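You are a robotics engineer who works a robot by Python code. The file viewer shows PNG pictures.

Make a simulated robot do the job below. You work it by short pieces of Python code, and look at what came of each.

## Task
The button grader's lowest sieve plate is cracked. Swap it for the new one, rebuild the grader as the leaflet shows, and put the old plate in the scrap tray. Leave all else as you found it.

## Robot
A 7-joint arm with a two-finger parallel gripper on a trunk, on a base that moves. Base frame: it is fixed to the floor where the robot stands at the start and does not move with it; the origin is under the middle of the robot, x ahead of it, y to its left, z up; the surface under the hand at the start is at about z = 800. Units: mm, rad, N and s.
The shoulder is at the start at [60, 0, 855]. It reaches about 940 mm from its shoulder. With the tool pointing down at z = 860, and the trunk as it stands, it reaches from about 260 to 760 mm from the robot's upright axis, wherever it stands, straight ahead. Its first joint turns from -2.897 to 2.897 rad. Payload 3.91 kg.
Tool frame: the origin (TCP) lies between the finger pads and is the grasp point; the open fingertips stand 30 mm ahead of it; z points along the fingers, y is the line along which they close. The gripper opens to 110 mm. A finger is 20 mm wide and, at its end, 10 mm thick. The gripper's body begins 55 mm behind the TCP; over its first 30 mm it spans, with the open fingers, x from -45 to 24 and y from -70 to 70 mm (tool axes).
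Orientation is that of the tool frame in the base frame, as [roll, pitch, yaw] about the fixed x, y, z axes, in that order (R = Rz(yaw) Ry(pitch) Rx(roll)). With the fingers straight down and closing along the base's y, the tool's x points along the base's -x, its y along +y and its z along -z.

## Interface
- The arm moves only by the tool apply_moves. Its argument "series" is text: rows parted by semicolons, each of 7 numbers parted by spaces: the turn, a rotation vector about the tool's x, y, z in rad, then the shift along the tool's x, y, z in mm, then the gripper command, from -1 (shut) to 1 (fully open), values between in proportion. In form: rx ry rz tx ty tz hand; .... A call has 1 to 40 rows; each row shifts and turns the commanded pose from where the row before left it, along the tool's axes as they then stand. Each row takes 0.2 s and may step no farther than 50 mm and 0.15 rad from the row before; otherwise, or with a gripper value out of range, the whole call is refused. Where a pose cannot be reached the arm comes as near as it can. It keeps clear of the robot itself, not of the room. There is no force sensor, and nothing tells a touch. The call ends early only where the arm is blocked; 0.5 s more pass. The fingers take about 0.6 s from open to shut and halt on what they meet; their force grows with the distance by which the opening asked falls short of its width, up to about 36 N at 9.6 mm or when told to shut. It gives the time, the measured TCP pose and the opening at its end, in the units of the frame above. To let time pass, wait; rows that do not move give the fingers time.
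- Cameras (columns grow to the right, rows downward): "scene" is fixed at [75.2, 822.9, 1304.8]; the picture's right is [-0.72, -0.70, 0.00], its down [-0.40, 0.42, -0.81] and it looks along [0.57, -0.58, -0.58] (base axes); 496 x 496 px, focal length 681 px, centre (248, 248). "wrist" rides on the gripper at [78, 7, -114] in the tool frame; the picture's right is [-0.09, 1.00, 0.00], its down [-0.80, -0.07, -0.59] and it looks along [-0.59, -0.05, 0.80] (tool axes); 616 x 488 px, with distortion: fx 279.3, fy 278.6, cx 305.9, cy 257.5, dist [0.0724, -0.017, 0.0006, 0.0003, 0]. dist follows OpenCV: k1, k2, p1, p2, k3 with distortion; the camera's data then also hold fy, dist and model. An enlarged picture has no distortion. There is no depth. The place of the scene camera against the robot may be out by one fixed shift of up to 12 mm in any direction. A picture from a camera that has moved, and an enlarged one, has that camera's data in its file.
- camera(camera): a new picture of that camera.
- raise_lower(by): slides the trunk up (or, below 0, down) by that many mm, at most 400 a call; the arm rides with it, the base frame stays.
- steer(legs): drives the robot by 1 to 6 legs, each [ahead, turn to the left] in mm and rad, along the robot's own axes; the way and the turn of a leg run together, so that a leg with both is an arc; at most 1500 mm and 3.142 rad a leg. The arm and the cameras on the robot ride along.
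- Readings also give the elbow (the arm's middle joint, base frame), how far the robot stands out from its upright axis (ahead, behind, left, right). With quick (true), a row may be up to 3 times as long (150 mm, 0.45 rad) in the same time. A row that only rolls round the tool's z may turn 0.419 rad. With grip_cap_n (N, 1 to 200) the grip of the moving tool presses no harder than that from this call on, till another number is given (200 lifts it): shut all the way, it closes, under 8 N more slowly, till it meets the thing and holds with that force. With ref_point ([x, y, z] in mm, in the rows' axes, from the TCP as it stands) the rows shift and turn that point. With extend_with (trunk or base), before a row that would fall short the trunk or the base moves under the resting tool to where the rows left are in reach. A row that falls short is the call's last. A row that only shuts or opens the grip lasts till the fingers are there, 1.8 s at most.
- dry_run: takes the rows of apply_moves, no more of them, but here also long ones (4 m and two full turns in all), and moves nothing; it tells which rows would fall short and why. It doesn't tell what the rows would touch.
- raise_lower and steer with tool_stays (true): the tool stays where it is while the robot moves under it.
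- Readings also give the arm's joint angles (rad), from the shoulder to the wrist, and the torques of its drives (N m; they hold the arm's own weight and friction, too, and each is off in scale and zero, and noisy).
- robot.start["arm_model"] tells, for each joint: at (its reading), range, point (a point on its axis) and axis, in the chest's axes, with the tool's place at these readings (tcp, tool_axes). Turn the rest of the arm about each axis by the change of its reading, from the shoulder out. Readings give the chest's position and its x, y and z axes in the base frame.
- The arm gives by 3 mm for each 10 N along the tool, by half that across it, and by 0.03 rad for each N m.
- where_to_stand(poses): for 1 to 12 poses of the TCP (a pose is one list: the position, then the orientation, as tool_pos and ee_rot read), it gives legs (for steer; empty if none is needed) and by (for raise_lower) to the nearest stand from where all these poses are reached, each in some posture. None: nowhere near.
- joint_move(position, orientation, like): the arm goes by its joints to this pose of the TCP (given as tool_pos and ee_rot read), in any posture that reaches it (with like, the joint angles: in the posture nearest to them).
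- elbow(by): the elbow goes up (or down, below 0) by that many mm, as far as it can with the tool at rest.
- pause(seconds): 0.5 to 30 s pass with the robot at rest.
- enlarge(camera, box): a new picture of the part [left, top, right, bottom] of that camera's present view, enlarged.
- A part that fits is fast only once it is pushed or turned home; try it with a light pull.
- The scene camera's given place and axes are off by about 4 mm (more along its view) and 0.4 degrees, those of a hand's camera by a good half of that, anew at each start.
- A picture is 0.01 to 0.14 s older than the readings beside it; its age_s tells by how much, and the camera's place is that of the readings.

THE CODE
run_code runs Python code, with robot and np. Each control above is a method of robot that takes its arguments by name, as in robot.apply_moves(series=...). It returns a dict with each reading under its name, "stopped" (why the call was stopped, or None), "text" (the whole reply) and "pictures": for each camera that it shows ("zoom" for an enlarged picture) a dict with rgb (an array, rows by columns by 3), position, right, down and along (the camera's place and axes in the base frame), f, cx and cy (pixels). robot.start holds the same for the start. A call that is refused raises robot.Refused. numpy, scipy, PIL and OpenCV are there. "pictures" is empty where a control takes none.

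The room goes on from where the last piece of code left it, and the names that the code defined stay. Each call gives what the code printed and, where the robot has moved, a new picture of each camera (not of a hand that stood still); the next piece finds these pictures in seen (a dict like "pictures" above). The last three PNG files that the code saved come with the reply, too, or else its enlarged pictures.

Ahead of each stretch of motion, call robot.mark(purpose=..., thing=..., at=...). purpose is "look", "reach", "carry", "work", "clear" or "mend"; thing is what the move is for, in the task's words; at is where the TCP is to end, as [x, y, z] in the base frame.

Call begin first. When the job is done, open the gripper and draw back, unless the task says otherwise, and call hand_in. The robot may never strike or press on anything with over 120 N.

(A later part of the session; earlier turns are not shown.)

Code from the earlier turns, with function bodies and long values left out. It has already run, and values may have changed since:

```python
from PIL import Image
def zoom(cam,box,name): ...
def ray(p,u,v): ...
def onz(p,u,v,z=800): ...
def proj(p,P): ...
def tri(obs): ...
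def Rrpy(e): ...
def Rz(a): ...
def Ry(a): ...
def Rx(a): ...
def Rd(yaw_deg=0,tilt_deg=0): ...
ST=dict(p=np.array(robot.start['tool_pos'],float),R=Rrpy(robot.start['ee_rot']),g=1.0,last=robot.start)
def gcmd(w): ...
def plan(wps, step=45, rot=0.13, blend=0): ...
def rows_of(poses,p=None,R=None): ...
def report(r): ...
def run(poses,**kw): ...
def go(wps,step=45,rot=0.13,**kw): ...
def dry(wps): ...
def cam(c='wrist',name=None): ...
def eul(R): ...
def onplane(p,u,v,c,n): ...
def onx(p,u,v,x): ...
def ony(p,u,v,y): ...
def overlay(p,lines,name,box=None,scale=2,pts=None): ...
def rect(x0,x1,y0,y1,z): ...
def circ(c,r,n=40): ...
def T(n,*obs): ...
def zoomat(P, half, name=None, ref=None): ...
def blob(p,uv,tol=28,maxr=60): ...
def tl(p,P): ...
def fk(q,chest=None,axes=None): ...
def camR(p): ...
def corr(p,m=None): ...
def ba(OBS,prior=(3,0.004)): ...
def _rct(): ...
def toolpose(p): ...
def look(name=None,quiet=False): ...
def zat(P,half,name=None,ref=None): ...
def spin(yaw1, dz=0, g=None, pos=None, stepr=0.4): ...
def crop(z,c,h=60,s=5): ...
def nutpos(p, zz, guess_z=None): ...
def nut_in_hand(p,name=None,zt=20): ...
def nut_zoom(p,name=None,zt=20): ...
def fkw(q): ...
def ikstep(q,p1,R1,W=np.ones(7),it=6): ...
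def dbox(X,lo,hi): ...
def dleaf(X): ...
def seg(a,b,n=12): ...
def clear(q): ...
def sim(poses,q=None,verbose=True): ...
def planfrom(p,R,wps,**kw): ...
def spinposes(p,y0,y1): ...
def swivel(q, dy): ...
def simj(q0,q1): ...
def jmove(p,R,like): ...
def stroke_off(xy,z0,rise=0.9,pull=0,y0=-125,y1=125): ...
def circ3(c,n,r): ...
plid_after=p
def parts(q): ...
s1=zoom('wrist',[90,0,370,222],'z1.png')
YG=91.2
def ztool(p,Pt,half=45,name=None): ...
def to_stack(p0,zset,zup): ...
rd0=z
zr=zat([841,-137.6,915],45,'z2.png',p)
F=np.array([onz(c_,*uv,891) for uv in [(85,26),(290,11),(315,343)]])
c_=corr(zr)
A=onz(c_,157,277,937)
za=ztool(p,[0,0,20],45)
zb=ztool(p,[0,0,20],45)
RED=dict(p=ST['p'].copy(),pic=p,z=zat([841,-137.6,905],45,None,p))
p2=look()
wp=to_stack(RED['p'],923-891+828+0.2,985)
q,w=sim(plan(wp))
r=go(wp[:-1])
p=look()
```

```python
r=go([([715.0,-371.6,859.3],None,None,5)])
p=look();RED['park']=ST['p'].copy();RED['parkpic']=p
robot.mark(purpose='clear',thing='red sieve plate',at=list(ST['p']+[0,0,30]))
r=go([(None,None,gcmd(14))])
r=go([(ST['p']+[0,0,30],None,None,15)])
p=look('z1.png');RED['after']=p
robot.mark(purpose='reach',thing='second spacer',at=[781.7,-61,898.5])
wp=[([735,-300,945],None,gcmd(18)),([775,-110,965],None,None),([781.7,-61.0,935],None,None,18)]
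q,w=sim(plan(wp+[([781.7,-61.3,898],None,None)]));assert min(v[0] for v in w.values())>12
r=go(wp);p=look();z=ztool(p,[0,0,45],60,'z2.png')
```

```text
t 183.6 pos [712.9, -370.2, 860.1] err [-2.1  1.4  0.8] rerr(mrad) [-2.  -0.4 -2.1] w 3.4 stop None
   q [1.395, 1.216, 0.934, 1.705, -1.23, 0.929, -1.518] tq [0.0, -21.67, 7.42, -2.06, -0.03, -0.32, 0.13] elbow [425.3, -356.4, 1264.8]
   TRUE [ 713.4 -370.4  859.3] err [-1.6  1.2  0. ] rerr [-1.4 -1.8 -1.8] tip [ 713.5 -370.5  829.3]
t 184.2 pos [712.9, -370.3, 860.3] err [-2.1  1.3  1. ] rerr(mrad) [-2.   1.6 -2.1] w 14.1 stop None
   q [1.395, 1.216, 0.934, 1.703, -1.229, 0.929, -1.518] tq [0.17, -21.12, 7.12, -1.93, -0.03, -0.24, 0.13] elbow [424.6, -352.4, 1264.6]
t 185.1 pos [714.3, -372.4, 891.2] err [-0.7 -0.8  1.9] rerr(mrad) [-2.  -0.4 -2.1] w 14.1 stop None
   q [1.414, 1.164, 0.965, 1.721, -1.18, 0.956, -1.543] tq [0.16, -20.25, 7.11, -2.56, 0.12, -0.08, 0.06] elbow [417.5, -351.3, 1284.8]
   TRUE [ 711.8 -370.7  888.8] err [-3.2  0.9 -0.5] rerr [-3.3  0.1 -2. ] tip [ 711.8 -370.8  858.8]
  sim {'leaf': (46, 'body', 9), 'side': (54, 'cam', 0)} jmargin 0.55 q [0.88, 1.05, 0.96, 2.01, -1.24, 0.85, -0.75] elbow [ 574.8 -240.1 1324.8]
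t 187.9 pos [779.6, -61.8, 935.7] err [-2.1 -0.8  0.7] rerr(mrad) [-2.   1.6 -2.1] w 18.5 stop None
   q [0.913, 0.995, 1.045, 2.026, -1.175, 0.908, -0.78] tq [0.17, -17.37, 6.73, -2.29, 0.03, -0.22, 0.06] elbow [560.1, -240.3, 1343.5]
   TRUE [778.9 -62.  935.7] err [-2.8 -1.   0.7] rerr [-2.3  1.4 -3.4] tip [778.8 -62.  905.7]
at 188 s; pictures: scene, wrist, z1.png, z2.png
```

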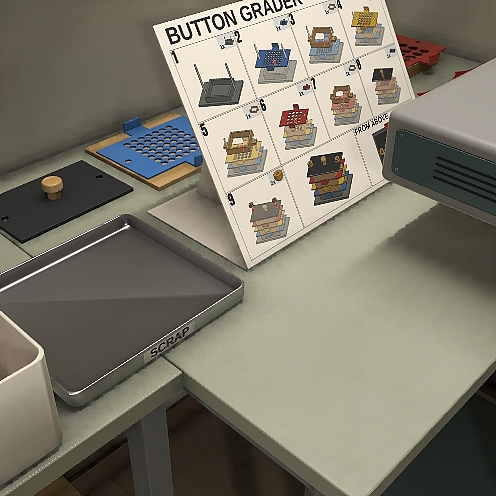

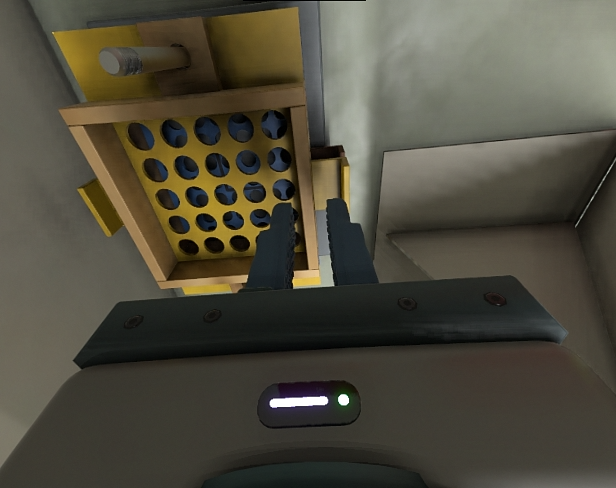

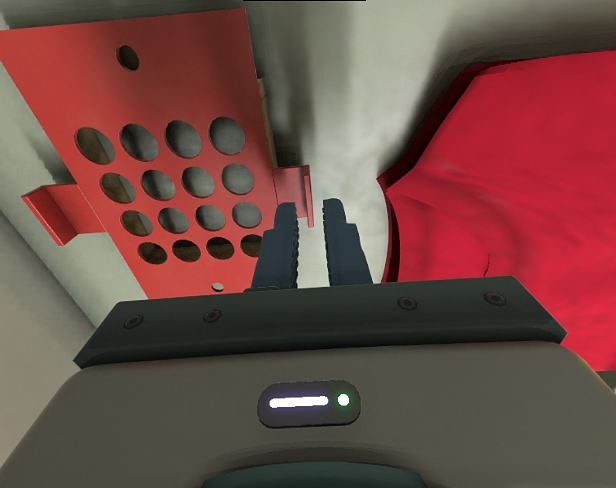

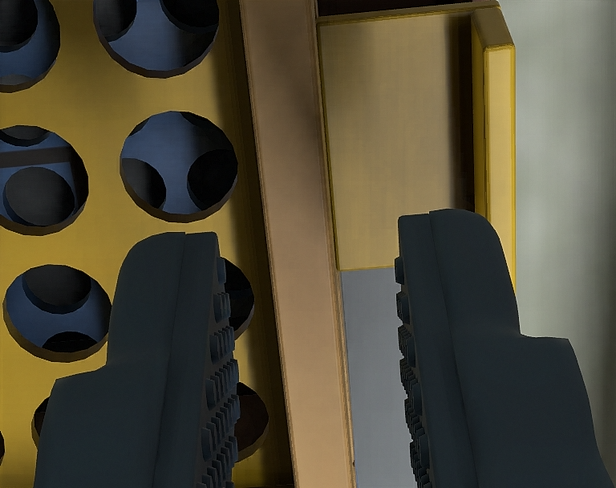

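```python
c_=corr(z);L=np.array([onz(c_,*uv,888) for uv in [(265,243),(333,240)]]);print(L-z['tp'],L.mean(0)-z['tp'])
r=go([([782.2,-60.8,898.3],None,None,10)])
p=look()
r=go([(None,None,-1)]);assert 6<r['width']<8
p=look('z1.png');SP2=dict(p=ST['p'].copy(),pic=p)
robot.mark(purpose='carry',thing='second spacer',at=[742,-372,863])
r=go([([782.0,-60.8,985],None,None,9)]);assert r['width']>6
p2=look();SP2['up']=p2;SP2['zup']=zat([841,-137.6,958],45,None,p2)
wp=to_stack(SP2['p'],898.3-863+828,985)
q,w=sim(plan(wp));assert min(v[0] for v in w.values())>12
r=go(wp[:-1]);assert r['width']>6
p=look()
```

```text
[[  5.7   0.6 -47.7]
 [ -2.6   0.8 -47.7]] [  1.6   0.7 -47.7]
t 189.0 pos [781.4, -59.3, 898.8] err [-0.8  1.5  0.5] rerr(mrad) [-2.  -0.4 -1.1] w 18.5 stop None
   q [0.874, 1.056, 0.983, 2.014, -1.255, 0.867, -0.733] tq [0.12, -18.23, 6.29, -1.76, -0.02, -0.23, 0.13] elbow [574.0, -246.1, 1324.8]
   TRUE [779.1 -60.2 898.5] err [-3.1  0.6  0.2] rerr [-0.2 -0.9 -1.7] tip [779.1 -60.2 868.5]
t 189.6 pos [781.2, -59.2, 898.8] err [-1.   1.6  0.5] rerr(mrad) [-2.  -0.4 -1.1] w 7.2 stop None
   q [0.874, 1.056, 0.981, 2.014, -1.255, 0.867, -0.733] tq [-0.49, -18.18, 6.52, -2.0, 0.05, -0.08, 0.09] elbow [574.0, -246.1, 1324.8]
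   TRUE [778.9 -60.1 898.5] err [-3.3  0.7  0.2] rerr [-0.3 -1.1 -1.9] tip [779.  -60.1 868.5]
t 192.2 pos [781.7, -61.3, 986.3] err [-0.3 -0.5  1.3] rerr(mrad) [-2.   1.6 -1.1] w 7.2 stop None
   q [0.965, 0.923, 1.145, 2.018, -1.066, 0.981, -0.845] tq [-0.39, -16.12, 6.42, -3.28, 0.03, -0.19, 0.09] elbow [538.8, -239.8, 1369.7]
   TRUE [780.4 -58.7 985.7] err [-1.6  2.1  0.7] rerr [-3.   1.6 -2.3] tip [780.3 -58.8 955.7]
  sim {'leaf': (48, 'body', 0), 'side': (30, 'cam', 9)} jmargin 0.57 q [1.36, 1.25, 0.96, 1.61, -1.21, 0.98, -1.54] elbow [ 443.5 -350.8 1253.4]
t 194.6 pos [741.0, -372.1, 876.9] err [-1.2 -0.3 -0.4] rerr(mrad) [-2.   1.6 -1.1] w 7.2 stop None
   q [1.347, 1.225, 0.965, 1.625, -1.192, 0.988, -1.545] tq [-0.53, -21.76, 7.23, -2.63, 0.02, -0.23, 0.11] elbow [445.2, -349.0, 1264.9]
   TRUE [ 740.4 -371.8  875.8] err [-1.8 -0.  -1.5] rerr [-1.4  3.   0.1] tip [ 740.3 -371.9  845.8]
at 195 s; pictures: scene, wrist, z1.png
```

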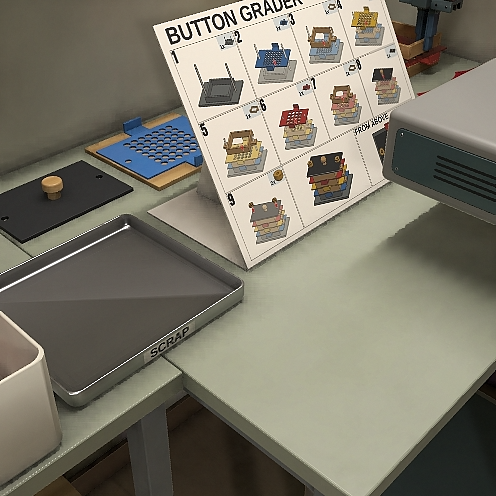

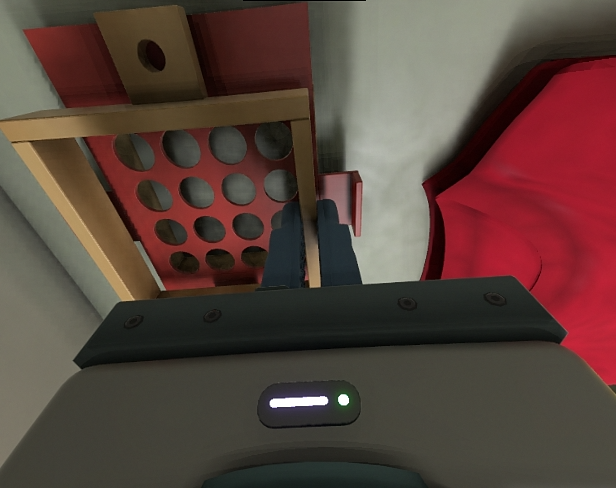

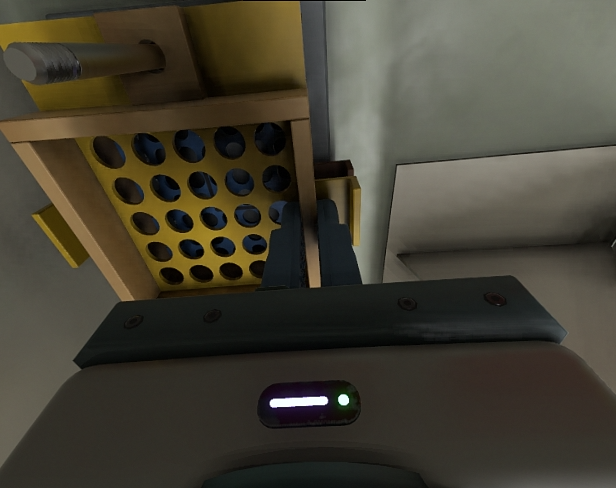

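```python
r=go([([741.5,-371.6,863.2],None,None,5)])
p=look();SP2['park']=ST['p'].copy();SP2['parkpic']=p
robot.mark(purpose='clear',thing='second spacer',at=list(ST['p']+[0,0,35]))
r=go([(None,None,gcmd(18))])
r=go([(ST['p']+[0,0,36],None,None,18)])
p=look('z1.png');SP2['after']=p
robot.mark(purpose='reach',thing='yellow sieve plate',at=[755.5,-61,895])
wp=[([744,-290,940],None,gcmd(14)),([755,-110,945],None,None),([756,-60.8,925],None,None,18)]
q,w=sim(plan(wp+[([755.5,-61.3,895],None,None)]));assert min(v[0] for v in w.values())>10
r=go(wp);p=look();z=ztool(p,[0,0,45],45,'z2.png')
```

```text
t 195.5 pos [740.9, -373.9, 864.9] err [-0.6 -2.3  1.7] rerr(mrad) [-2.  -0.4 -1.1] w 7.2 stop None
   q [1.342, 1.241, 0.946, 1.62, -1.204, 0.967, -1.539] tq [-0.61, -21.82, 6.71, -2.32, -0.06, -0.2, 0.12] elbow [445.8, -350.1, 1256.9]
   TRUE [ 739.8 -373.6  863.9] err [-1.7 -2.   0.7] rerr [ 0.2  0.7 -0.7] tip [ 739.8 -373.6  833.9]
t 196.0 pos [741.7, -372.7, 862.4] err [ 0.2 -1.1 -0.8] rerr(mrad) [-2.  -0.4 -1.1] w 18.0 stop None
   q [1.34, 1.243, 0.944, 1.618, -1.206, 0.965, -1.541] tq [-0.11, -21.35, 6.94, -2.31, 0.0, -0.2, 0.12] elbow [443.6, -351.9, 1254.9]
t 197.0 pos [739.4, -372.3, 898.1] err [-2.1 -0.7 -1.1] rerr(mrad) [-2.  -0.4 -1.1] w 18.0 stop None
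   q [1.368, 1.185, 0.995, 1.646, -1.162, 1.011, -1.553] tq [-0.45, -20.5, 7.04, -2.89, 0.12, -0.09, 0.06] elbow [434.2, -345.3, 1278.5]
   TRUE [ 739.5 -371.9  899.5] err [-2.  -0.3  0.3] rerr [-2.  -1.3 -0.5] tip [ 739.5 -372.   869.5]
  sim {'leaf': (27, 'body', 8), 'side': (57, 'cam', 0)} jmargin 0.46 q [0.92, 1.04, 0.97, 2.1, -1.3, 0.83, -0.68] elbow [ 563.7 -248.1 1328.6]
t 199.6 pos [755.0, -59.4, 925.7] err [-1.   1.4  0.7] rerr(mrad) [-0.1  4.6 -4.1] w 13.9 stop None
   q [0.944, 0.993, 1.047, 2.11, -1.23, 0.88, -0.714] tq [0.18, -16.83, 6.31, -1.97, 0.09, -0.23, 0.07] elbow [551.5, -247.5, 1346.8]
   TRUE [753.1 -58.8 926.8] err [-2.9  2.   1.8] rerr [ 1.   5.2 -2.1] tip [753.  -58.7 896.8]
at 200 s; pictures: scene, wrist, z1.png, z2.png
```

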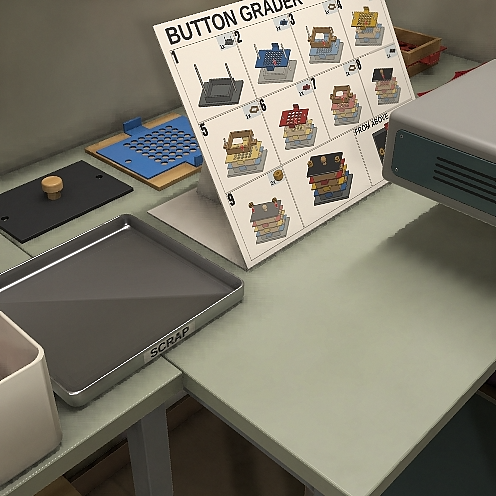

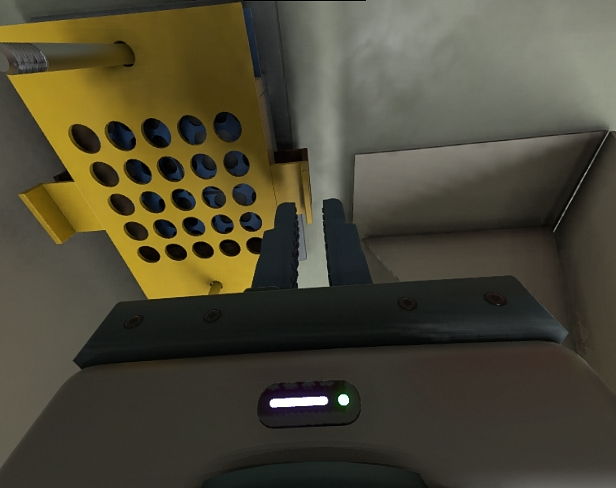

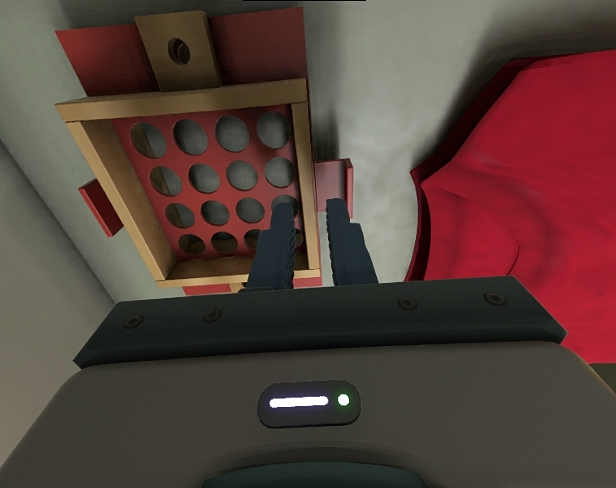

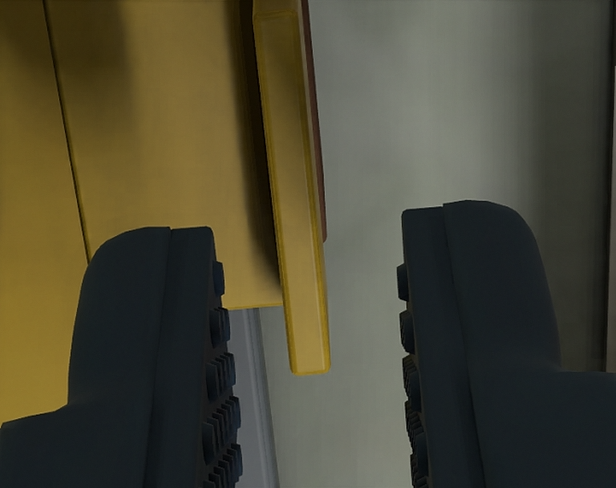

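```python
c_=corr(z);L=np.array([onz(c_,*uv,z['tp'][2]-49) for uv in [(253,16),(299,12),(330,372),(291,374)]]);d=L.mean(0)-z['tp'];print(d)
tg=ST['p']+[d[0]*0.8,d[1]*0.6,0];tg[2]=894.6
r=go([(tg,None,None,9)])
p=look();za=ztool(p,[0,0,20],45)
r=go([(None,None,-1)]);assert 2.5<r['width']<5
p=look('z1.png');YEL=dict(p=ST['p'].copy(),pic=p)
robot.mark(purpose='carry',thing='yellow sieve plate',at=[715,-372,887])
r=go([([tg[0],tg[1],985],None,None,9)]);assert r['width']>2.5
p2=look();YEL['up']=p2;YEL['zup']=zat([841,-137.6,953],45,None,p2)
wp=to_stack(np.array([755.3,-60.8,0]),894.6-863+856,985)
q,w=sim(plan(wp));assert min(v[0] for v in w.values())>12
r=go(wp[:-1]);assert r['width']>2.5
p=look()
```

```text
[  1.3  -2.3 -49. ]
t 200.9 pos [756.8, -60.8, 895.4] err [-0.2  1.4  0.8] rerr(mrad) [ 1.9  4.6 -4.1] w 13.9 stop None
   q [0.906, 1.04, 0.979, 2.093, -1.295, 0.84, -0.682] tq [-0.49, -16.96, 6.02, -1.9, -0.02, -0.21, 0.13] elbow [564.8, -247.8, 1327.6]
   TRUE [755.8 -61.6 894.7] err [-1.2  0.6  0.1] rerr [ 0.9  4.7 -1. ] tip [755.7 -61.6 864.7]
t 201.5 pos [756.9, -60.8, 895.2] err [-0.1  1.4  0.6] rerr(mrad) [ 2.   2.6 -4.1] w 3.5 stop None
   q [0.906, 1.042, 0.977, 2.093, -1.295, 0.84, -0.682] tq [-0.12, -17.4, 6.25, -1.66, 0.05, -0.18, 0.1] elbow [564.8, -247.8, 1327.6]
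   TRUE [755.8 -61.6 894.6] err [-1.2  0.6  0. ] rerr [ 0.8  4.2 -0.2] tip [755.7 -61.6 864.6]
t 204.1 pos [755.6, -62.2, 985.3] err [-1.4 -0.   0.3] rerr(mrad) [-0.   0.6 -3.1] w 3.5 stop None
   q [1.025, 0.906, 1.175, 2.101, -1.091, 0.958, -0.812] tq [-0.33, -15.83, 6.59, -3.43, 0.05, -0.17, 0.05] elbow [522.6, -246.0, 1380.7]
   TRUE [754.9 -61.9 986. ] err [-2.1  0.3  1. ] rerr [ 1.2 -0.6 -2.2] tip [754.9 -61.8 956. ]
  sim {'leaf': (25, 'body', 0), 'side': (30, 'cam', 9)} jmargin 0.48 q [1.44, 1.2, 1.0, 1.71, -1.21, 0.99, -1.54] elbow [ 413.9 -352.5 1273.6]
t 206.7 pos [713.0, -372.8, 901.3] err [-2.3 -1.  -0.3] rerr(mrad) [ 0.  -0.6 -1.1] w 3.5 stop None
   q [1.438, 1.164, 1.009, 1.721, -1.182, 0.995, -1.55] tq [-0.47, -21.16, 7.43, -2.45, -0.03, -0.31, 0.13] elbow [410.2, -353.1, 1286.1]
   TRUE [ 709.8 -373.2  901.7] err [-5.5 -1.4  0.1] rerr [ 0.3 -0.9 -1.4] tip [ 709.8 -373.1  871.7]
at 207 s; pictures: scene, wrist, z1.png
```

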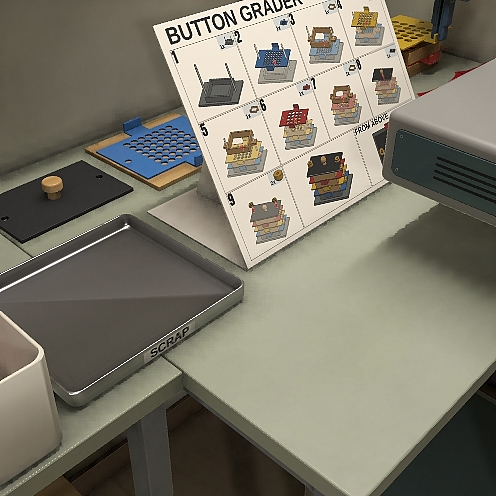

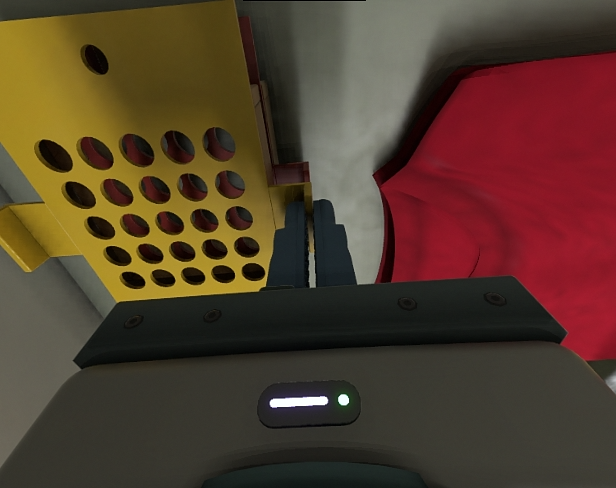

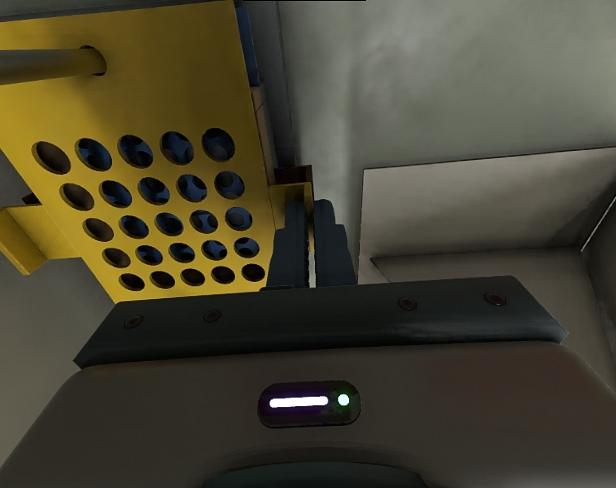

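```python
r=go([([715.5,-371.6,887.2],None,None,5)])
p=look();YEL['park']=ST['p'].copy();YEL['parkpic']=p
robot.mark(purpose='clear',thing='yellow sieve plate',at=list(ST['p']+[0,0,30]))
r=go([(None,None,gcmd(14))])
r=go([(ST['p']+[0,0,30],None,None,15)])
p=look('z1.png');YEL['after']=p
robot.mark(purpose='reach',thing='lowest spacer',at=[782,-61,870.3])
wp=[([735,-290,935],None,gcmd(18)),([772,-110,925],None,None),([782.2,-60.8,905],None,None,18)]
q,w=sim(plan(wp+[([782,-61,870],None,None)]));assert min(v[0] for v in w.values())>10
r=go(wp);p=look();z=ztool(p,[0,0,45],60,'z2.png')
```

```text
t 207.6 pos [713.8, -371.8, 888.4] err [-1.7 -0.2  1.2] rerr(mrad) [ 2.1 -4.6 -4.2] w 3.5 stop None
   q [1.429, 1.19, 0.997, 1.716, -1.208, 0.981, -1.534] tq [-0.58, -19.91, 6.76, -1.51, 0.17, -0.14, 0.07] elbow [414.0, -352.6, 1277.0]
   TRUE [ 712.4 -371.7  887.9] err [-3.1 -0.1  0.7] rerr [ 0.6 -3.6 -1.7] tip [ 712.5 -371.7  857.9]
t 208.2 pos [714.3, -371.9, 887.9] err [-1.2 -0.3  0.7] rerr(mrad) [ 2.1 -4.6 -4.2] w 14.4 stop None
   q [1.429, 1.19, 0.995, 1.719, -1.21, 0.977, -1.531] tq [0.07, -20.32, 7.26, -2.16, -0.01, -0.17, 0.08] elbow [412.2, -352.0, 1276.0]
t 209.5 pos [713.5, -374.0, 918.6] err [-2.  -2.4  1.4] rerr(mrad) [ 2.1 -4.6 -4.2] w 14.4 stop None
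   q [1.454, 1.152, 1.04, 1.724, -1.171, 1.021, -1.553] tq [-0.3, -19.73, 7.2, -2.63, 0.04, -0.16, 0.07] elbow [404.2, -350.3, 1291.0]
   TRUE [ 712.4 -372.9  916.8] err [-3.1 -1.3 -0.4] rerr [ 0.2 -4.4 -2. ] tip [ 712.6 -372.9  886.8]
  sim {'leaf': (51, 'fore', 11)} jmargin 0.55 q [0.88, 1.14, 0.96, 2.0, -1.35, 0.87, -0.69] elbow [ 582.9 -251.3 1294.3]
t 212.1 pos [780.9, -60.5, 905.5] err [-1.3  0.3  0.5] rerr(mrad) [ 0.1 -4.6 -4.1] w 18.4 stop None
   q [0.904, 1.072, 1.026, 2.025, -1.274, 0.901, -0.721] tq [0.41, -17.78, 6.48, -1.85, -0.02, -0.2, 0.08] elbow [567.5, -253.9, 1314.1]
   TRUE [777.7 -61.2 902.8] err [-4.5 -0.4 -2.2] rerr [ 0.3 -2.3 -3.6] tip [777.8 -61.2 872.8]
at 212 s; pictures: scene, wrist, z1.png, z2.png
```

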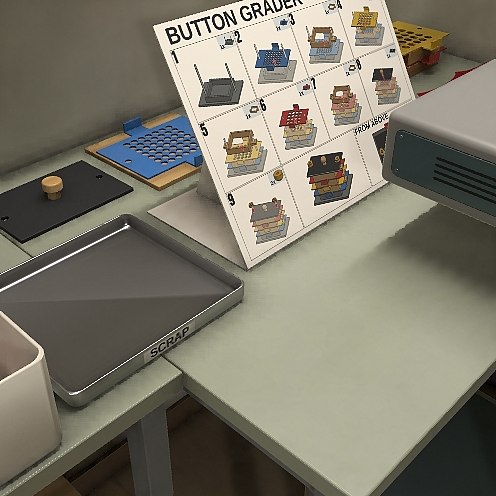

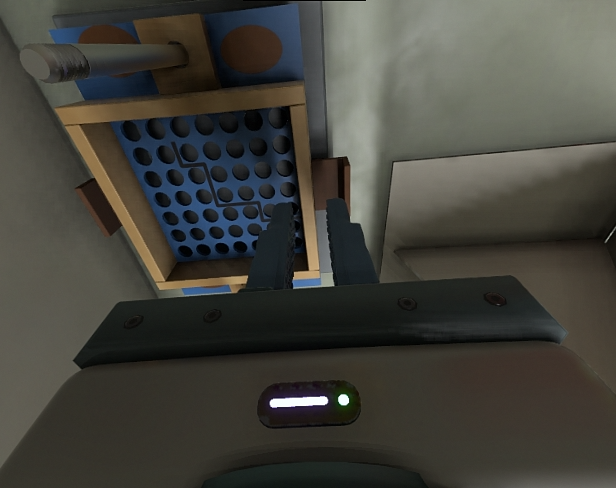

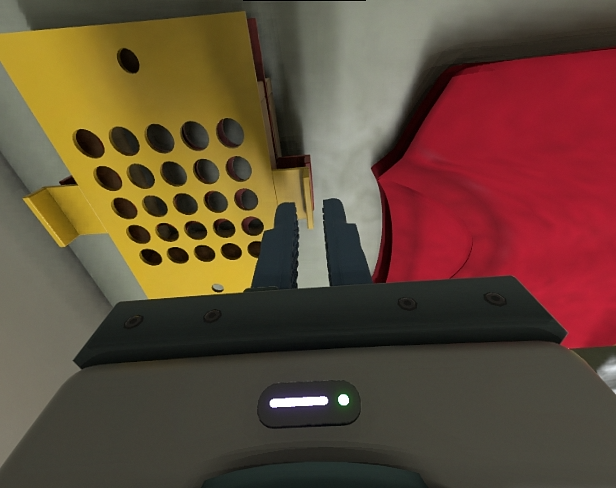

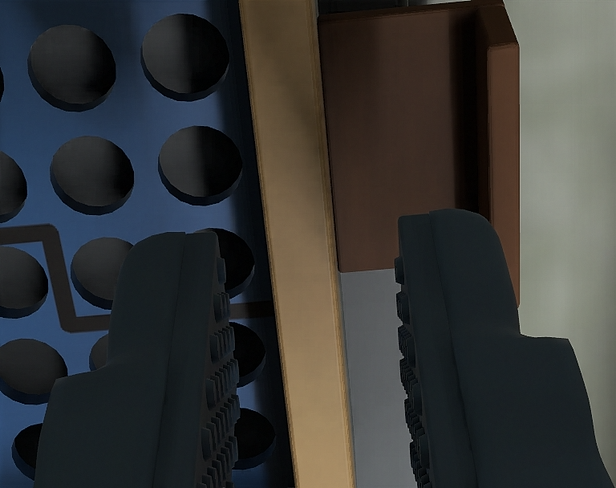

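```python
r=go([([782.5,-60.8,870.3],None,None,10)])
p=look()
r=go([(None,None,-1)]);assert 6<r['width']<8
p=look('z1.png');SP1=dict(p=ST['p'].copy(),pic=p)
robot.mark(purpose='carry',thing='lowest spacer',at=[742,-372,891])
r=go([([782.2,-60.8,985],None,None,10)]);assert r['width']>6
p2=look();SP1['up']=p2;SP1['zup']=zat([841,-137.6,958],45,None,p2)
wp=to_stack(np.array([781.8,-60.8,0]),870.3-835+856,985)
q,w=sim(plan(wp));assert min(v[0] for v in w.values())>12
r=go(wp[:-1]);assert r['width']>6
p=look()
```

```text
t 213.4 pos [782.3, -61.1, 870.7] err [-0.2 -0.3  0.4] rerr(mrad) [ 2.1 -4.6 -4.2] w 18.4 stop None
   q [0.873, 1.141, 0.965, 2.0, -1.358, 0.867, -0.682] tq [0.05, -18.89, 6.56, -1.31, -0.04, -0.25, 0.12] elbow [580.6, -255.9, 1295.9]
   TRUE [781.2 -62.7 870. ] err [-1.3 -1.9 -0.3] rerr [ 0.3 -3.6 -3.2] tip [781.3 -62.7 840. ]
t 213.9 pos [782.2, -61.2, 870.6] err [-0.3 -0.4  0.3] rerr(mrad) [ 2.1 -4.6 -4.2] w 6.8 stop None
   q [0.874, 1.141, 0.965, 2.0, -1.358, 0.867, -0.684] tq [-0.21, -17.87, 6.76, -1.62, 0.11, -0.11, 0.06] elbow [580.6, -255.9, 1295.9]
   TRUE [781.2 -62.8 869.9] err [-1.3 -2.  -0.4] rerr [ 0.2 -3.3 -3.1] tip [781.3 -62.8 839.9]
t 216.7 pos [782.6, -63.1, 985.8] err [ 0.4 -2.3  0.8] rerr(mrad) [-0.9 -3.6  4.9] w 6.8 stop None
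   q [0.988, 0.958, 1.183, 2.018, -1.103, 1.016, -0.833] tq [-0.08, -16.36, 6.85, -2.93, 0.04, -0.27, 0.09] elbow [535.3, -249.5, 1360.2]
   TRUE [780.8 -62.  986.4] err [-1.4 -1.2  1.4] rerr [-0.4 -1.5  3.4] tip [780.8 -62.  956.4]
  sim {'leaf': (49, 'body', 0), 'side': (30, 'cam', 9)} jmargin 0.57 q [1.39, 1.23, 1.03, 1.63, -1.21, 1.04, -1.54] elbow [ 431.9 -351.6 1262.2]
t 219.2 pos [741.8, -370.1, 904.8] err [ 0.   1.7 -0.5] rerr(mrad) [-3.  -1.7  2.9] w 6.8 stop None
   q [1.386, 1.208, 1.042, 1.644, -1.196, 1.051, -1.545] tq [-0.3, -21.47, 7.54, -2.35, -0.04, -0.29, 0.13] elbow [429.4, -350.3, 1274.9]
   TRUE [ 738.8 -370.9  905.3] err [-3.   0.9  0. ] rerr [-2.2 -0.7  3.2] tip [ 738.8 -371.   875.3]
at 219 s; pictures: scene, wrist, z1.png
```

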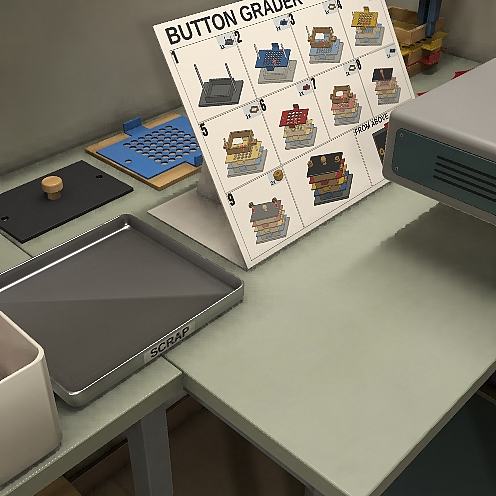

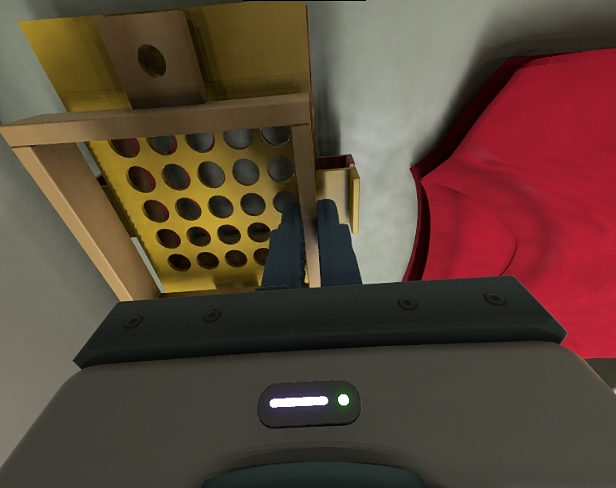

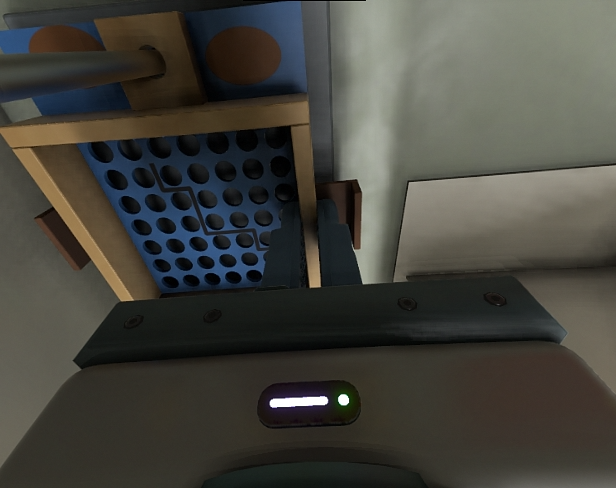

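```python
r=go([([741.8,-371.8,891.2],None,None,5)])
p=look();SP1['park']=ST['p'].copy();SP1['parkpic']=p
robot.mark(purpose='clear',thing='lowest spacer',at=list(ST['p']+[0,0,36]))
r=go([(None,None,gcmd(18))])
r=go([(ST['p']+[0,0,36],None,None,18)])
p=look('z1.png');SP1['after']=p
robot.mark(purpose='reach',thing='old cracked plate',at=[756,-61,866.6])
wp=[([745,-290,945],None,gcmd(14)),([756,-120,915],None,None),([756.5,-60.8,897],None,None,18)]
q,w=sim(plan(wp+[([756,-61.3,866],None,None)]));assert min(v[0] for v in w.values())>10
r=go(wp);p=look();z=ztool(p,[0,0,45],45,'z2.png')
S=seen['scene']
for uv in [(243,285),(127,215),(75,398),(0,272)]: print(uv,onz(S,*uv,822))
print('tray by wrist',[onz(corr(plid_after),*uv,822) for uv in [(545,122),(616,113),(478,272),(530,135)]])
```

```text
t 220.1 pos [742.0, -371.4, 890.9] err [ 0.2  0.4 -0.3] rerr(mrad) [-1.  -1.6  2.9] w 6.8 stop None
   q [1.375, 1.229, 1.021, 1.634, -1.208, 1.031, -1.541] tq [-0.16, -21.64, 7.78, -2.26, -0.02, -0.25, 0.13] elbow [431.9, -351.0, 1262.9]
   TRUE [ 740.5 -371.4  890.9] err [-1.3  0.4 -0.3] rerr [ 1.1 -1.1  4.1] tip [ 740.5 -371.4  860.9]
t 220.7 pos [742.0, -371.4, 891.1] err [ 0.2  0.4 -0.1] rerr(mrad) [-1.  -1.6  2.9] w 17.9 stop None
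   q [1.375, 1.229, 1.021, 1.634, -1.208, 1.031, -1.541] tq [0.24, -21.42, 7.38, -2.14, 0.01, -0.24, 0.1] elbow [431.9, -351.0, 1262.9]
t 221.5 pos [741.4, -371.4, 928.2] err [-0.4  0.4  1. ] rerr(mrad) [-3.  -1.7  2.9] w 17.9 stop None
   q [1.4, 1.175, 1.072, 1.648, -1.162, 1.08, -1.559] tq [-0.16, -19.95, 7.5, -2.84, 0.1, -0.11, 0.04] elbow [424.8, -346.2, 1285.6]
   TRUE [ 740.9 -371.8  927.9] err [-0.9  0.   0.7] rerr [-2.8 -2.   3.4] tip [ 741.  -371.9  897.9]
  sim {'leaf': (26, 'wrist', 10)} jmargin 0.47 q [0.92, 1.13, 0.97, 2.08, -1.41, 0.86, -0.63] elbow [ 572.3 -260.6 1295.6]
t 224.0 pos [756.9, -61.2, 896.0] err [ 0.4 -0.4 -1. ] rerr(mrad) [-3.  -1.7  2.9] w 14.1 stop None
   q [0.939, 1.086, 1.031, 2.093, -1.344, 0.894, -0.663] tq [0.2, -16.89, 6.69, -1.62, 0.12, -0.23, 0.04] elbow [561.3, -261.9, 1311.8]
   TRUE [756.5 -60.3 895.5] err [-0.   0.5 -1.5] rerr [-1.6 -0.8  3.6] tip [756.5 -60.4 865.5]
(243, 285) [502.4 392.8 822. ]
(127, 215) [714.7 394.2 822. ]
(75, 398) [496.  622.6 822. ]
(0, 272) [722.1 573.1 822. ]
tray by wrist [array([707.1, 394.6, 822. ]), array([673.6, 393.5, 822. ]), array([710.1, 499.3, 822. ]), array([712.1, 400.5, 822. ])]
at 224 s; pictures: scene, wrist, z1.png, z2.png
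```

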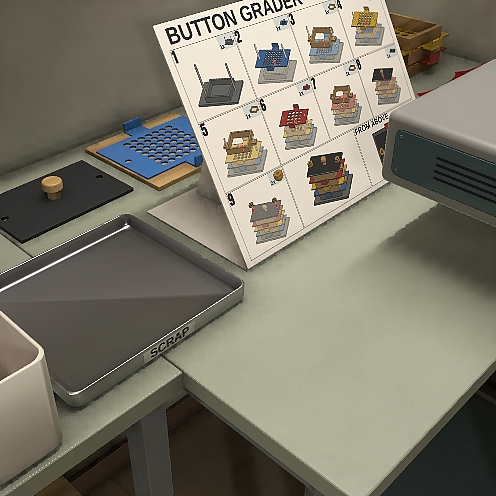

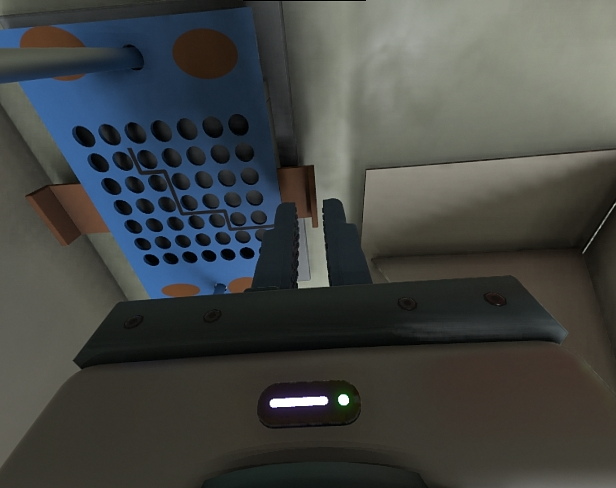

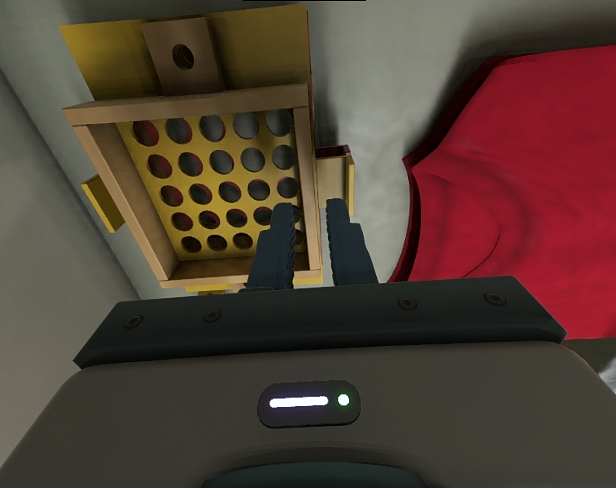

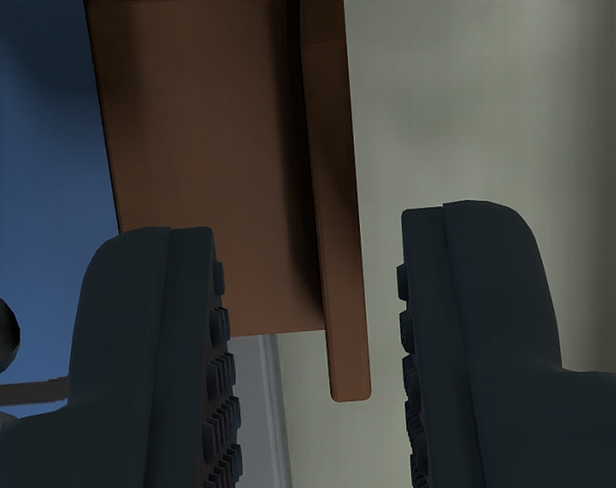

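```python
zo=z
t3=zoom('scene',[0,180,260,440],'z1.png')
t4=zoom('scene',[0,110,200,310],'z2.png')
```

```text
(496, 496, 3)
(496, 496, 3)
at 224 s; pictures: z1.png, z2.png
```

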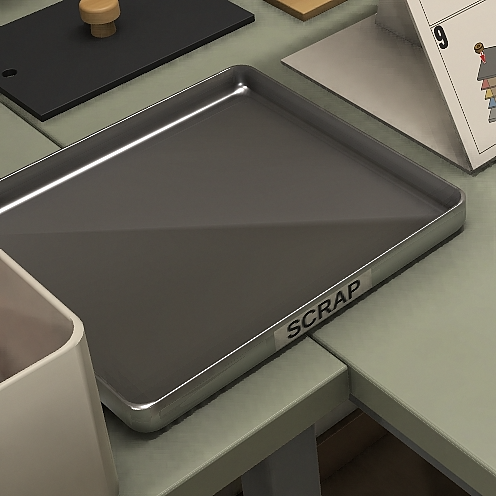

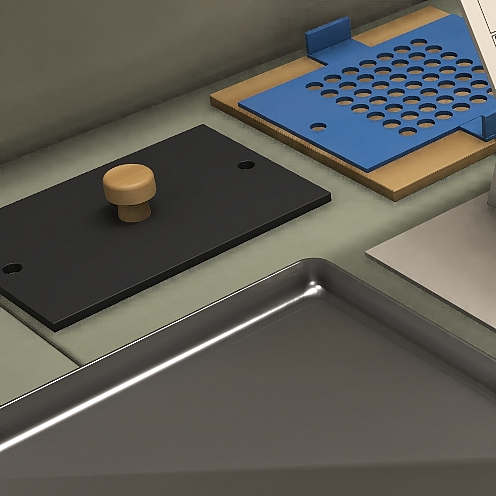

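```python
kn=[((246,165),[836.6,348,806]),((12,269),[833.4,503.2,806]),((318,127),[835.6,293,811])]
ds=[np.array(P)-onz(t4,*uv,P[2]) for uv,P in kn];print(ds);SO=np.mean(ds,0)
for h in (820,824):
    print(h,[onz(t3,*uv,h)+SO for uv in [(462,205),(155,403),(125,401),(95,377),(455,186),(250,66),(228,68),(0,181)]])
print('bottom',[onz(t3,*uv,800)+SO for uv in [(462,232),(158,431)]])
print('bin foot',onz(S,60,447,800)+SO,onz(S,20,475,800)+SO)
B=onz(S,60,447,800);print('bin top',onx(S,44,352,B[0])+SO,onx(S,0,312,B[0]+50)+SO,onz(S,0,312,930)+SO)
c_=corr(zo);L=np.array([onz(c_,*uv,zo['tp'][2]-47.5) for uv in [(303,46),(348,42),(371,399),(332,401)]]);dO=L.mean(0)-zo['tp'];print(dO)
q0,_=sim(plan([([755,-61,866.6],None,None),([755,-61,985],None,None)],step=20))
for wp in ([([765,138,985],None,None),([765,200,920],None,None),([762,430,900],None,None),([690,500,900],None,None),([535,510,885],None,None),([530,510,838],None,None)],
           [([765,138,985],None,None),([765,200,930],None,None),([762,400,930],None,None),([700,490,930],None,None),([560,510,910],None,None),([530,510,838],None,None)]):
    ps=planfrom([755,-61,985],Rd(YG),wp,step=25);q2,w=sim(ps,q0)
    qq=q0
    for i,ps_ in enumerate(ps):
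        qq=ikstep(qq,*ps_[:2]);c_=clear(qq)
        if i%3==0: print(i,ps_[0],np.round(qq,2).tolist(),fkw(qq)[0][3],{k:(round(v[0]),v[1]) for k,v in c_.items() if v[0]<50})
```

```text
[array([-13.3,   4.1,   0. ]), array([-13.1,   3.2,   0. ]), array([-13.8,   3.1,   0. ])]
820 [array([488.3, 398.3, 820. ]), array([487.2, 616.3, 820. ]), array([499. , 625.9, 820. ]), array([523.7, 627.4, 820. ]), array([504.2, 388.2, 820. ]), array([700.9, 391.6, 820. ]), array([709.7, 403.8, 820. ]), array([706.3, 578.3, 820. ])]
824 [array([484.7, 401.9, 824. ]), array([483.6, 618. , 824. ]), array([495.4, 627.6, 824. ]), array([519.9, 629. , 824. ]), array([500.6, 391.8, 824. ]), array([695.6, 395.2, 824. ]), array([704.3, 407.2, 824. ]), array([701. , 580.3, 824. ])]
bottom [array([487.6, 399.1, 800. ]), array([487.8, 617.4, 800. ])]
bin foot [462.  659.9 800. ] [461.3 700.8 800. ]
bin top [462.  653.7 914.3] [512.  661.1 931.5] [513.8 660.5 930. ]
[ -2.4  -0.  -47.5]
  sim {'leaf': (23, 'body', 7)} jmargin 0.46 q [1.06, 0.94, 1.21, 2.11, -1.13, 1.0, -0.79] elbow [ 520.1 -255.5 1366. ]
  sim {'shelf': (22, 'elb', 18), 'brk': (45, 'elb', 18), 'leaf': (24, 'body', 0)} jmargin 0.45 q [-0.57, 1.31, 0.97, 1.63, -1.29, 0.97, 0.44] elbow [ 628.7  229.5 1231.4]
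0 [756.2 -36.1 985. ] [1.0, 0.94, 1.21, 2.11, -1.13, 0.99, -0.73] [ 533.9 -243.8 1367.1] {'leaf': (24, 'body')}
3 [760.   38.5 985. ] [0.82, 0.94, 1.21, 2.1, -1.12, 0.99, -0.56] [ 575.1 -203.2 1367. ] {'leaf': (28, 'body')}
6 [763.8 113.1 985. ] [0.62, 0.96, 1.19, 2.04, -1.11, 1.01, -0.42] [ 612.9 -154.8 1361.5] {'leaf': (31, 'body')}
9 [765.  169.  952.5] [0.45, 1.02, 1.12, 1.98, -1.17, 0.99, -0.3] [ 648.5 -109.9 1337.9] {'leaf': (33, 'body')}
12 [764.7 223.  918. ] [0.28, 1.1, 1.05, 1.9, -1.22, 0.97, -0.2] [ 675.9  -62.3 1309.2] {'shelf': (50, 'elb'), 'leaf': (45, 'body')}
15 [763.8 292.  912. ] [0.12, 1.15, 1.05, 1.77, -1.2, 1.02, -0.15] [ 689.6   -5.5 1290. ] {'shelf': (36, 'elb'), 'leaf': (47, 'body')}
18 [762.9 361.  906. ] [-0.05, 1.22, 1.04, 1.6, -1.18, 1.07, -0.13] [ 693.7   53.3 1267.4] {'shelf': (22, 'elb'), 'brk': (45, 'elb'), 'leaf': (45, 'wrist')}
21 [762. 430. 900.] [-0.21, 1.29, 1.04, 1.39, -1.16, 1.13, -0.15] [ 687.   114.  1240.9] {'shelf': (43, 'elb')}
24 [718.8 472.  900. ] [-0.32, 1.29, 1.04, 1.38, -1.16, 1.13, -0.05] [ 673.9  149.8 1239.6] {'leaf': (37, 'cam')}
27 [667.9 501.4 897.9] [-0.4, 1.29, 1.04, 1.41, -1.17, 1.12, 0.06] [ 659.6  178.  1241.6] {'leaf': (36, 'cam')}
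30 [601.4 505.7 891.4] [-0.45, 1.26, 1.03, 1.55, -1.2, 1.07, 0.24] [ 647.3  193.6 1252.7] {}
33 [535. 510. 885.] [-0.53, 1.24, 1.02, 1.65, -1.23, 1.03, 0.41] [ 629.8  216.4 1259.6] {}
  sim {'shelf': (17, 'elb', 19), 'brk': (29, 'elb', 19), 'leaf': (21, 'cam', 24)} jmargin 0.45 q [-0.57, 1.3, 0.96, 1.63, -1.28, 0.97, 0.44] elbow [ 627.7  230.3 1233.1]
0 [756.2 -36.1 985. ] [1.0, 0.94, 1.21, 2.11, -1.13, 0.99, -0.73] [ 533.9 -243.8 1367.1] {'leaf': (24, 'body')}
3 [760.   38.5 985. ] [0.82, 0.94, 1.21, 2.1, -1.12, 0.99, -0.56] [ 575.1 -203.2 1367. ] {'leaf': (28, 'body')}
6 [763.8 113.1 985. ] [0.62, 0.96, 1.19, 2.04, -1.11, 1.01, -0.42] [ 612.9 -154.8 1361.5] {'leaf': (31, 'body')}
9 [765.  169.  957.5] [0.45, 1.01, 1.13, 1.98, -1.16, 0.99, -0.31] [ 646.7 -110.7 1340.6] {'leaf': (33, 'body')}
12 [764.7 222.2 930. ] [0.3, 1.08, 1.07, 1.9, -1.2, 0.99, -0.22] [ 672.1  -65.  1316.3] {'shelf': (44, 'elb'), 'leaf': (38, 'body')}
15 [763.7 288.9 930. ] [0.14, 1.12, 1.07, 1.78, -1.17, 1.03, -0.17] [ 684.8  -11.2 1301.4] {'shelf': (25, 'elb'), 'leaf': (38, 'body')}
18 [762.7 355.6 930. ] [-0.02, 1.18, 1.07, 1.62, -1.15, 1.09, -0.14] [ 689.4   44.8 1283.3] {'shelf': (20, 'elb'), 'brk': (30, 'elb'), 'leaf': (37, 'body')}
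21 [749.6 418.  930. ] [-0.17, 1.22, 1.07, 1.48, -1.14, 1.14, -0.12] [ 684.2   98.4 1267.4] {'shelf': (26, 'elb'), 'brk': (34, 'elb'), 'leaf': (42, 'body')}
24 [712.4 472.  930. ] [-0.31, 1.24, 1.07, 1.41, -1.13, 1.16, -0.05] [ 670.2  145.4 1259.4] {'shelf': (42, 'elb'), 'brk': (49, 'elb'), 'leaf': (21, 'cam')}
27 [653.3 496.7 923.3] [-0.39, 1.23, 1.06, 1.48, -1.14, 1.13, 0.09] [ 656.5  171.5 1263.3] {'shelf': (50, 'upper'), 'leaf': (33, 'cam')}
30 [583.3 506.7 913.3] [-0.46, 1.21, 1.05, 1.59, -1.17, 1.08, 0.27] [ 640.8  194.3 1270.3] {}
33 [545. 510. 874.] [-0.53, 1.25, 1.0, 1.63, -1.23, 1.01, 0.38] [ 631.8  216.6 1253.1] {}
at 224 s; pictures: none, as the robot has not moved
```

```python
r=go([([754.8,-61.0,866.8],None,None,9)])
p=look()
r=go([(None,None,-1)]);assert 2.5<r['width']<5
p=look('z1.png');OLD=dict(p=ST['p'].copy(),pic=p,z=zat([841,-137.6,845],45,None,p))
robot.mark(purpose='carry',thing='old cracked plate',at=[523,508,837.5])
r=go([([755.0,-61.0,985],None,None,10)]);assert r['width']>2.5
p2=look();OLD['up']=p2;OLD['zup']=zat([841,-137.6,953],45,None,p2)
wp=[([765,138,985],None,None,34),([765,205,905],None,None,30),([763,300,880],None,None,30),([760,430,878],None,None,30),([690,500,878],None,None,30),([540,508,872],None,None,30),([524,508,858],None,None,15)]
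q,w=sim(plan(wp));assert w['shelf'][0]>22 and w['leaf'][0]>18
r=go(wp);assert r['width']>2.5
p=look();print(r['chest position'])
t3=zoom('scene',[0,180,260,440],'z2.png')
```

```text
t 225.3 pos [755.4, -60.9, 865.8] err [ 0.6  0.1 -1. ] rerr(mrad) [-1.  -1.6  2.9] w 14.1 stop None
   q [0.913, 1.143, 0.977, 2.084, -1.426, 0.867, -0.614] tq [-0.35, -17.74, 6.42, -1.32, 0.04, -0.18, 0.04] elbow [571.8, -264.1, 1290.6]
   TRUE [753.8 -60.5 865.4] err [-1.   0.5 -1.4] rerr [-1.  -1.4  3.3] tip [753.8 -60.5 835.4]
t 225.8 pos [755.6, -61.0, 865.6] err [ 0.8  0.  -1.2] rerr(mrad) [-1.  -1.6  2.9] w 3.2 stop None
   q [0.913, 1.143, 0.977, 2.084, -1.426, 0.867, -0.614] tq [0.01, -17.85, 6.6, -0.98, 0.04, -0.12, 0.09] elbow [571.8, -264.1, 1290.6]
   TRUE [754.  -60.5 865.2] err [-0.8  0.5 -1.6] rerr [-1.  -1.5  3.4] tip [754.  -60.5 835.2]
t 228.6 pos [756.6, -61.9, 985.2] err [ 1.6 -0.9  0.2] rerr(mrad) [-1.   1.6  1.9] w 3.2 stop None
   q [1.045, 0.953, 1.222, 2.103, -1.133, 1.009, -0.784] tq [-0.11, -15.43, 6.98, -3.27, 0.05, -0.2, 0.06] elbow [523.1, -257.7, 1362.6]
   TRUE [754.6 -62.2 984.7] err [-0.4 -1.2 -0.3] rerr [-0.2  1.6  1.7] tip [754.5 -62.2 954.7]
  sim {'shelf': (31, 'elb', 15), 'brk': (61, 'elb', 19), 'leaf': (24, 'body', 0)} jmargin 0.45 q [-0.55, 1.28, 1.0, 1.66, -1.28, 1.0, 0.46] elbow [ 629.9  224.  1242. ]
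t 235.3 pos [522.1, 510.5, 858.8] err [-1.9  2.5  0.8] rerr(mrad) [ 3.  -0.5  1.9] w 3.2 stop None
   q [-0.571, 1.279, 1.007, 1.651, -1.278, 1.007, 0.452] tq [0.32, -21.96, 8.0, -2.3, 0.07, -0.05, 0.05] elbow [630.6, 223.0, 1241.4]
   TRUE [522.4 510.9 858. ] err [-1.6  2.9  0. ] rerr [ 1.9 -0.2  1.7] tip [522.4 511.  828. ]
[273.5, 0.3, 1151.5]
(496, 496, 3)
at 235 s; pictures: scene, wrist, z1.png, z2.png
```

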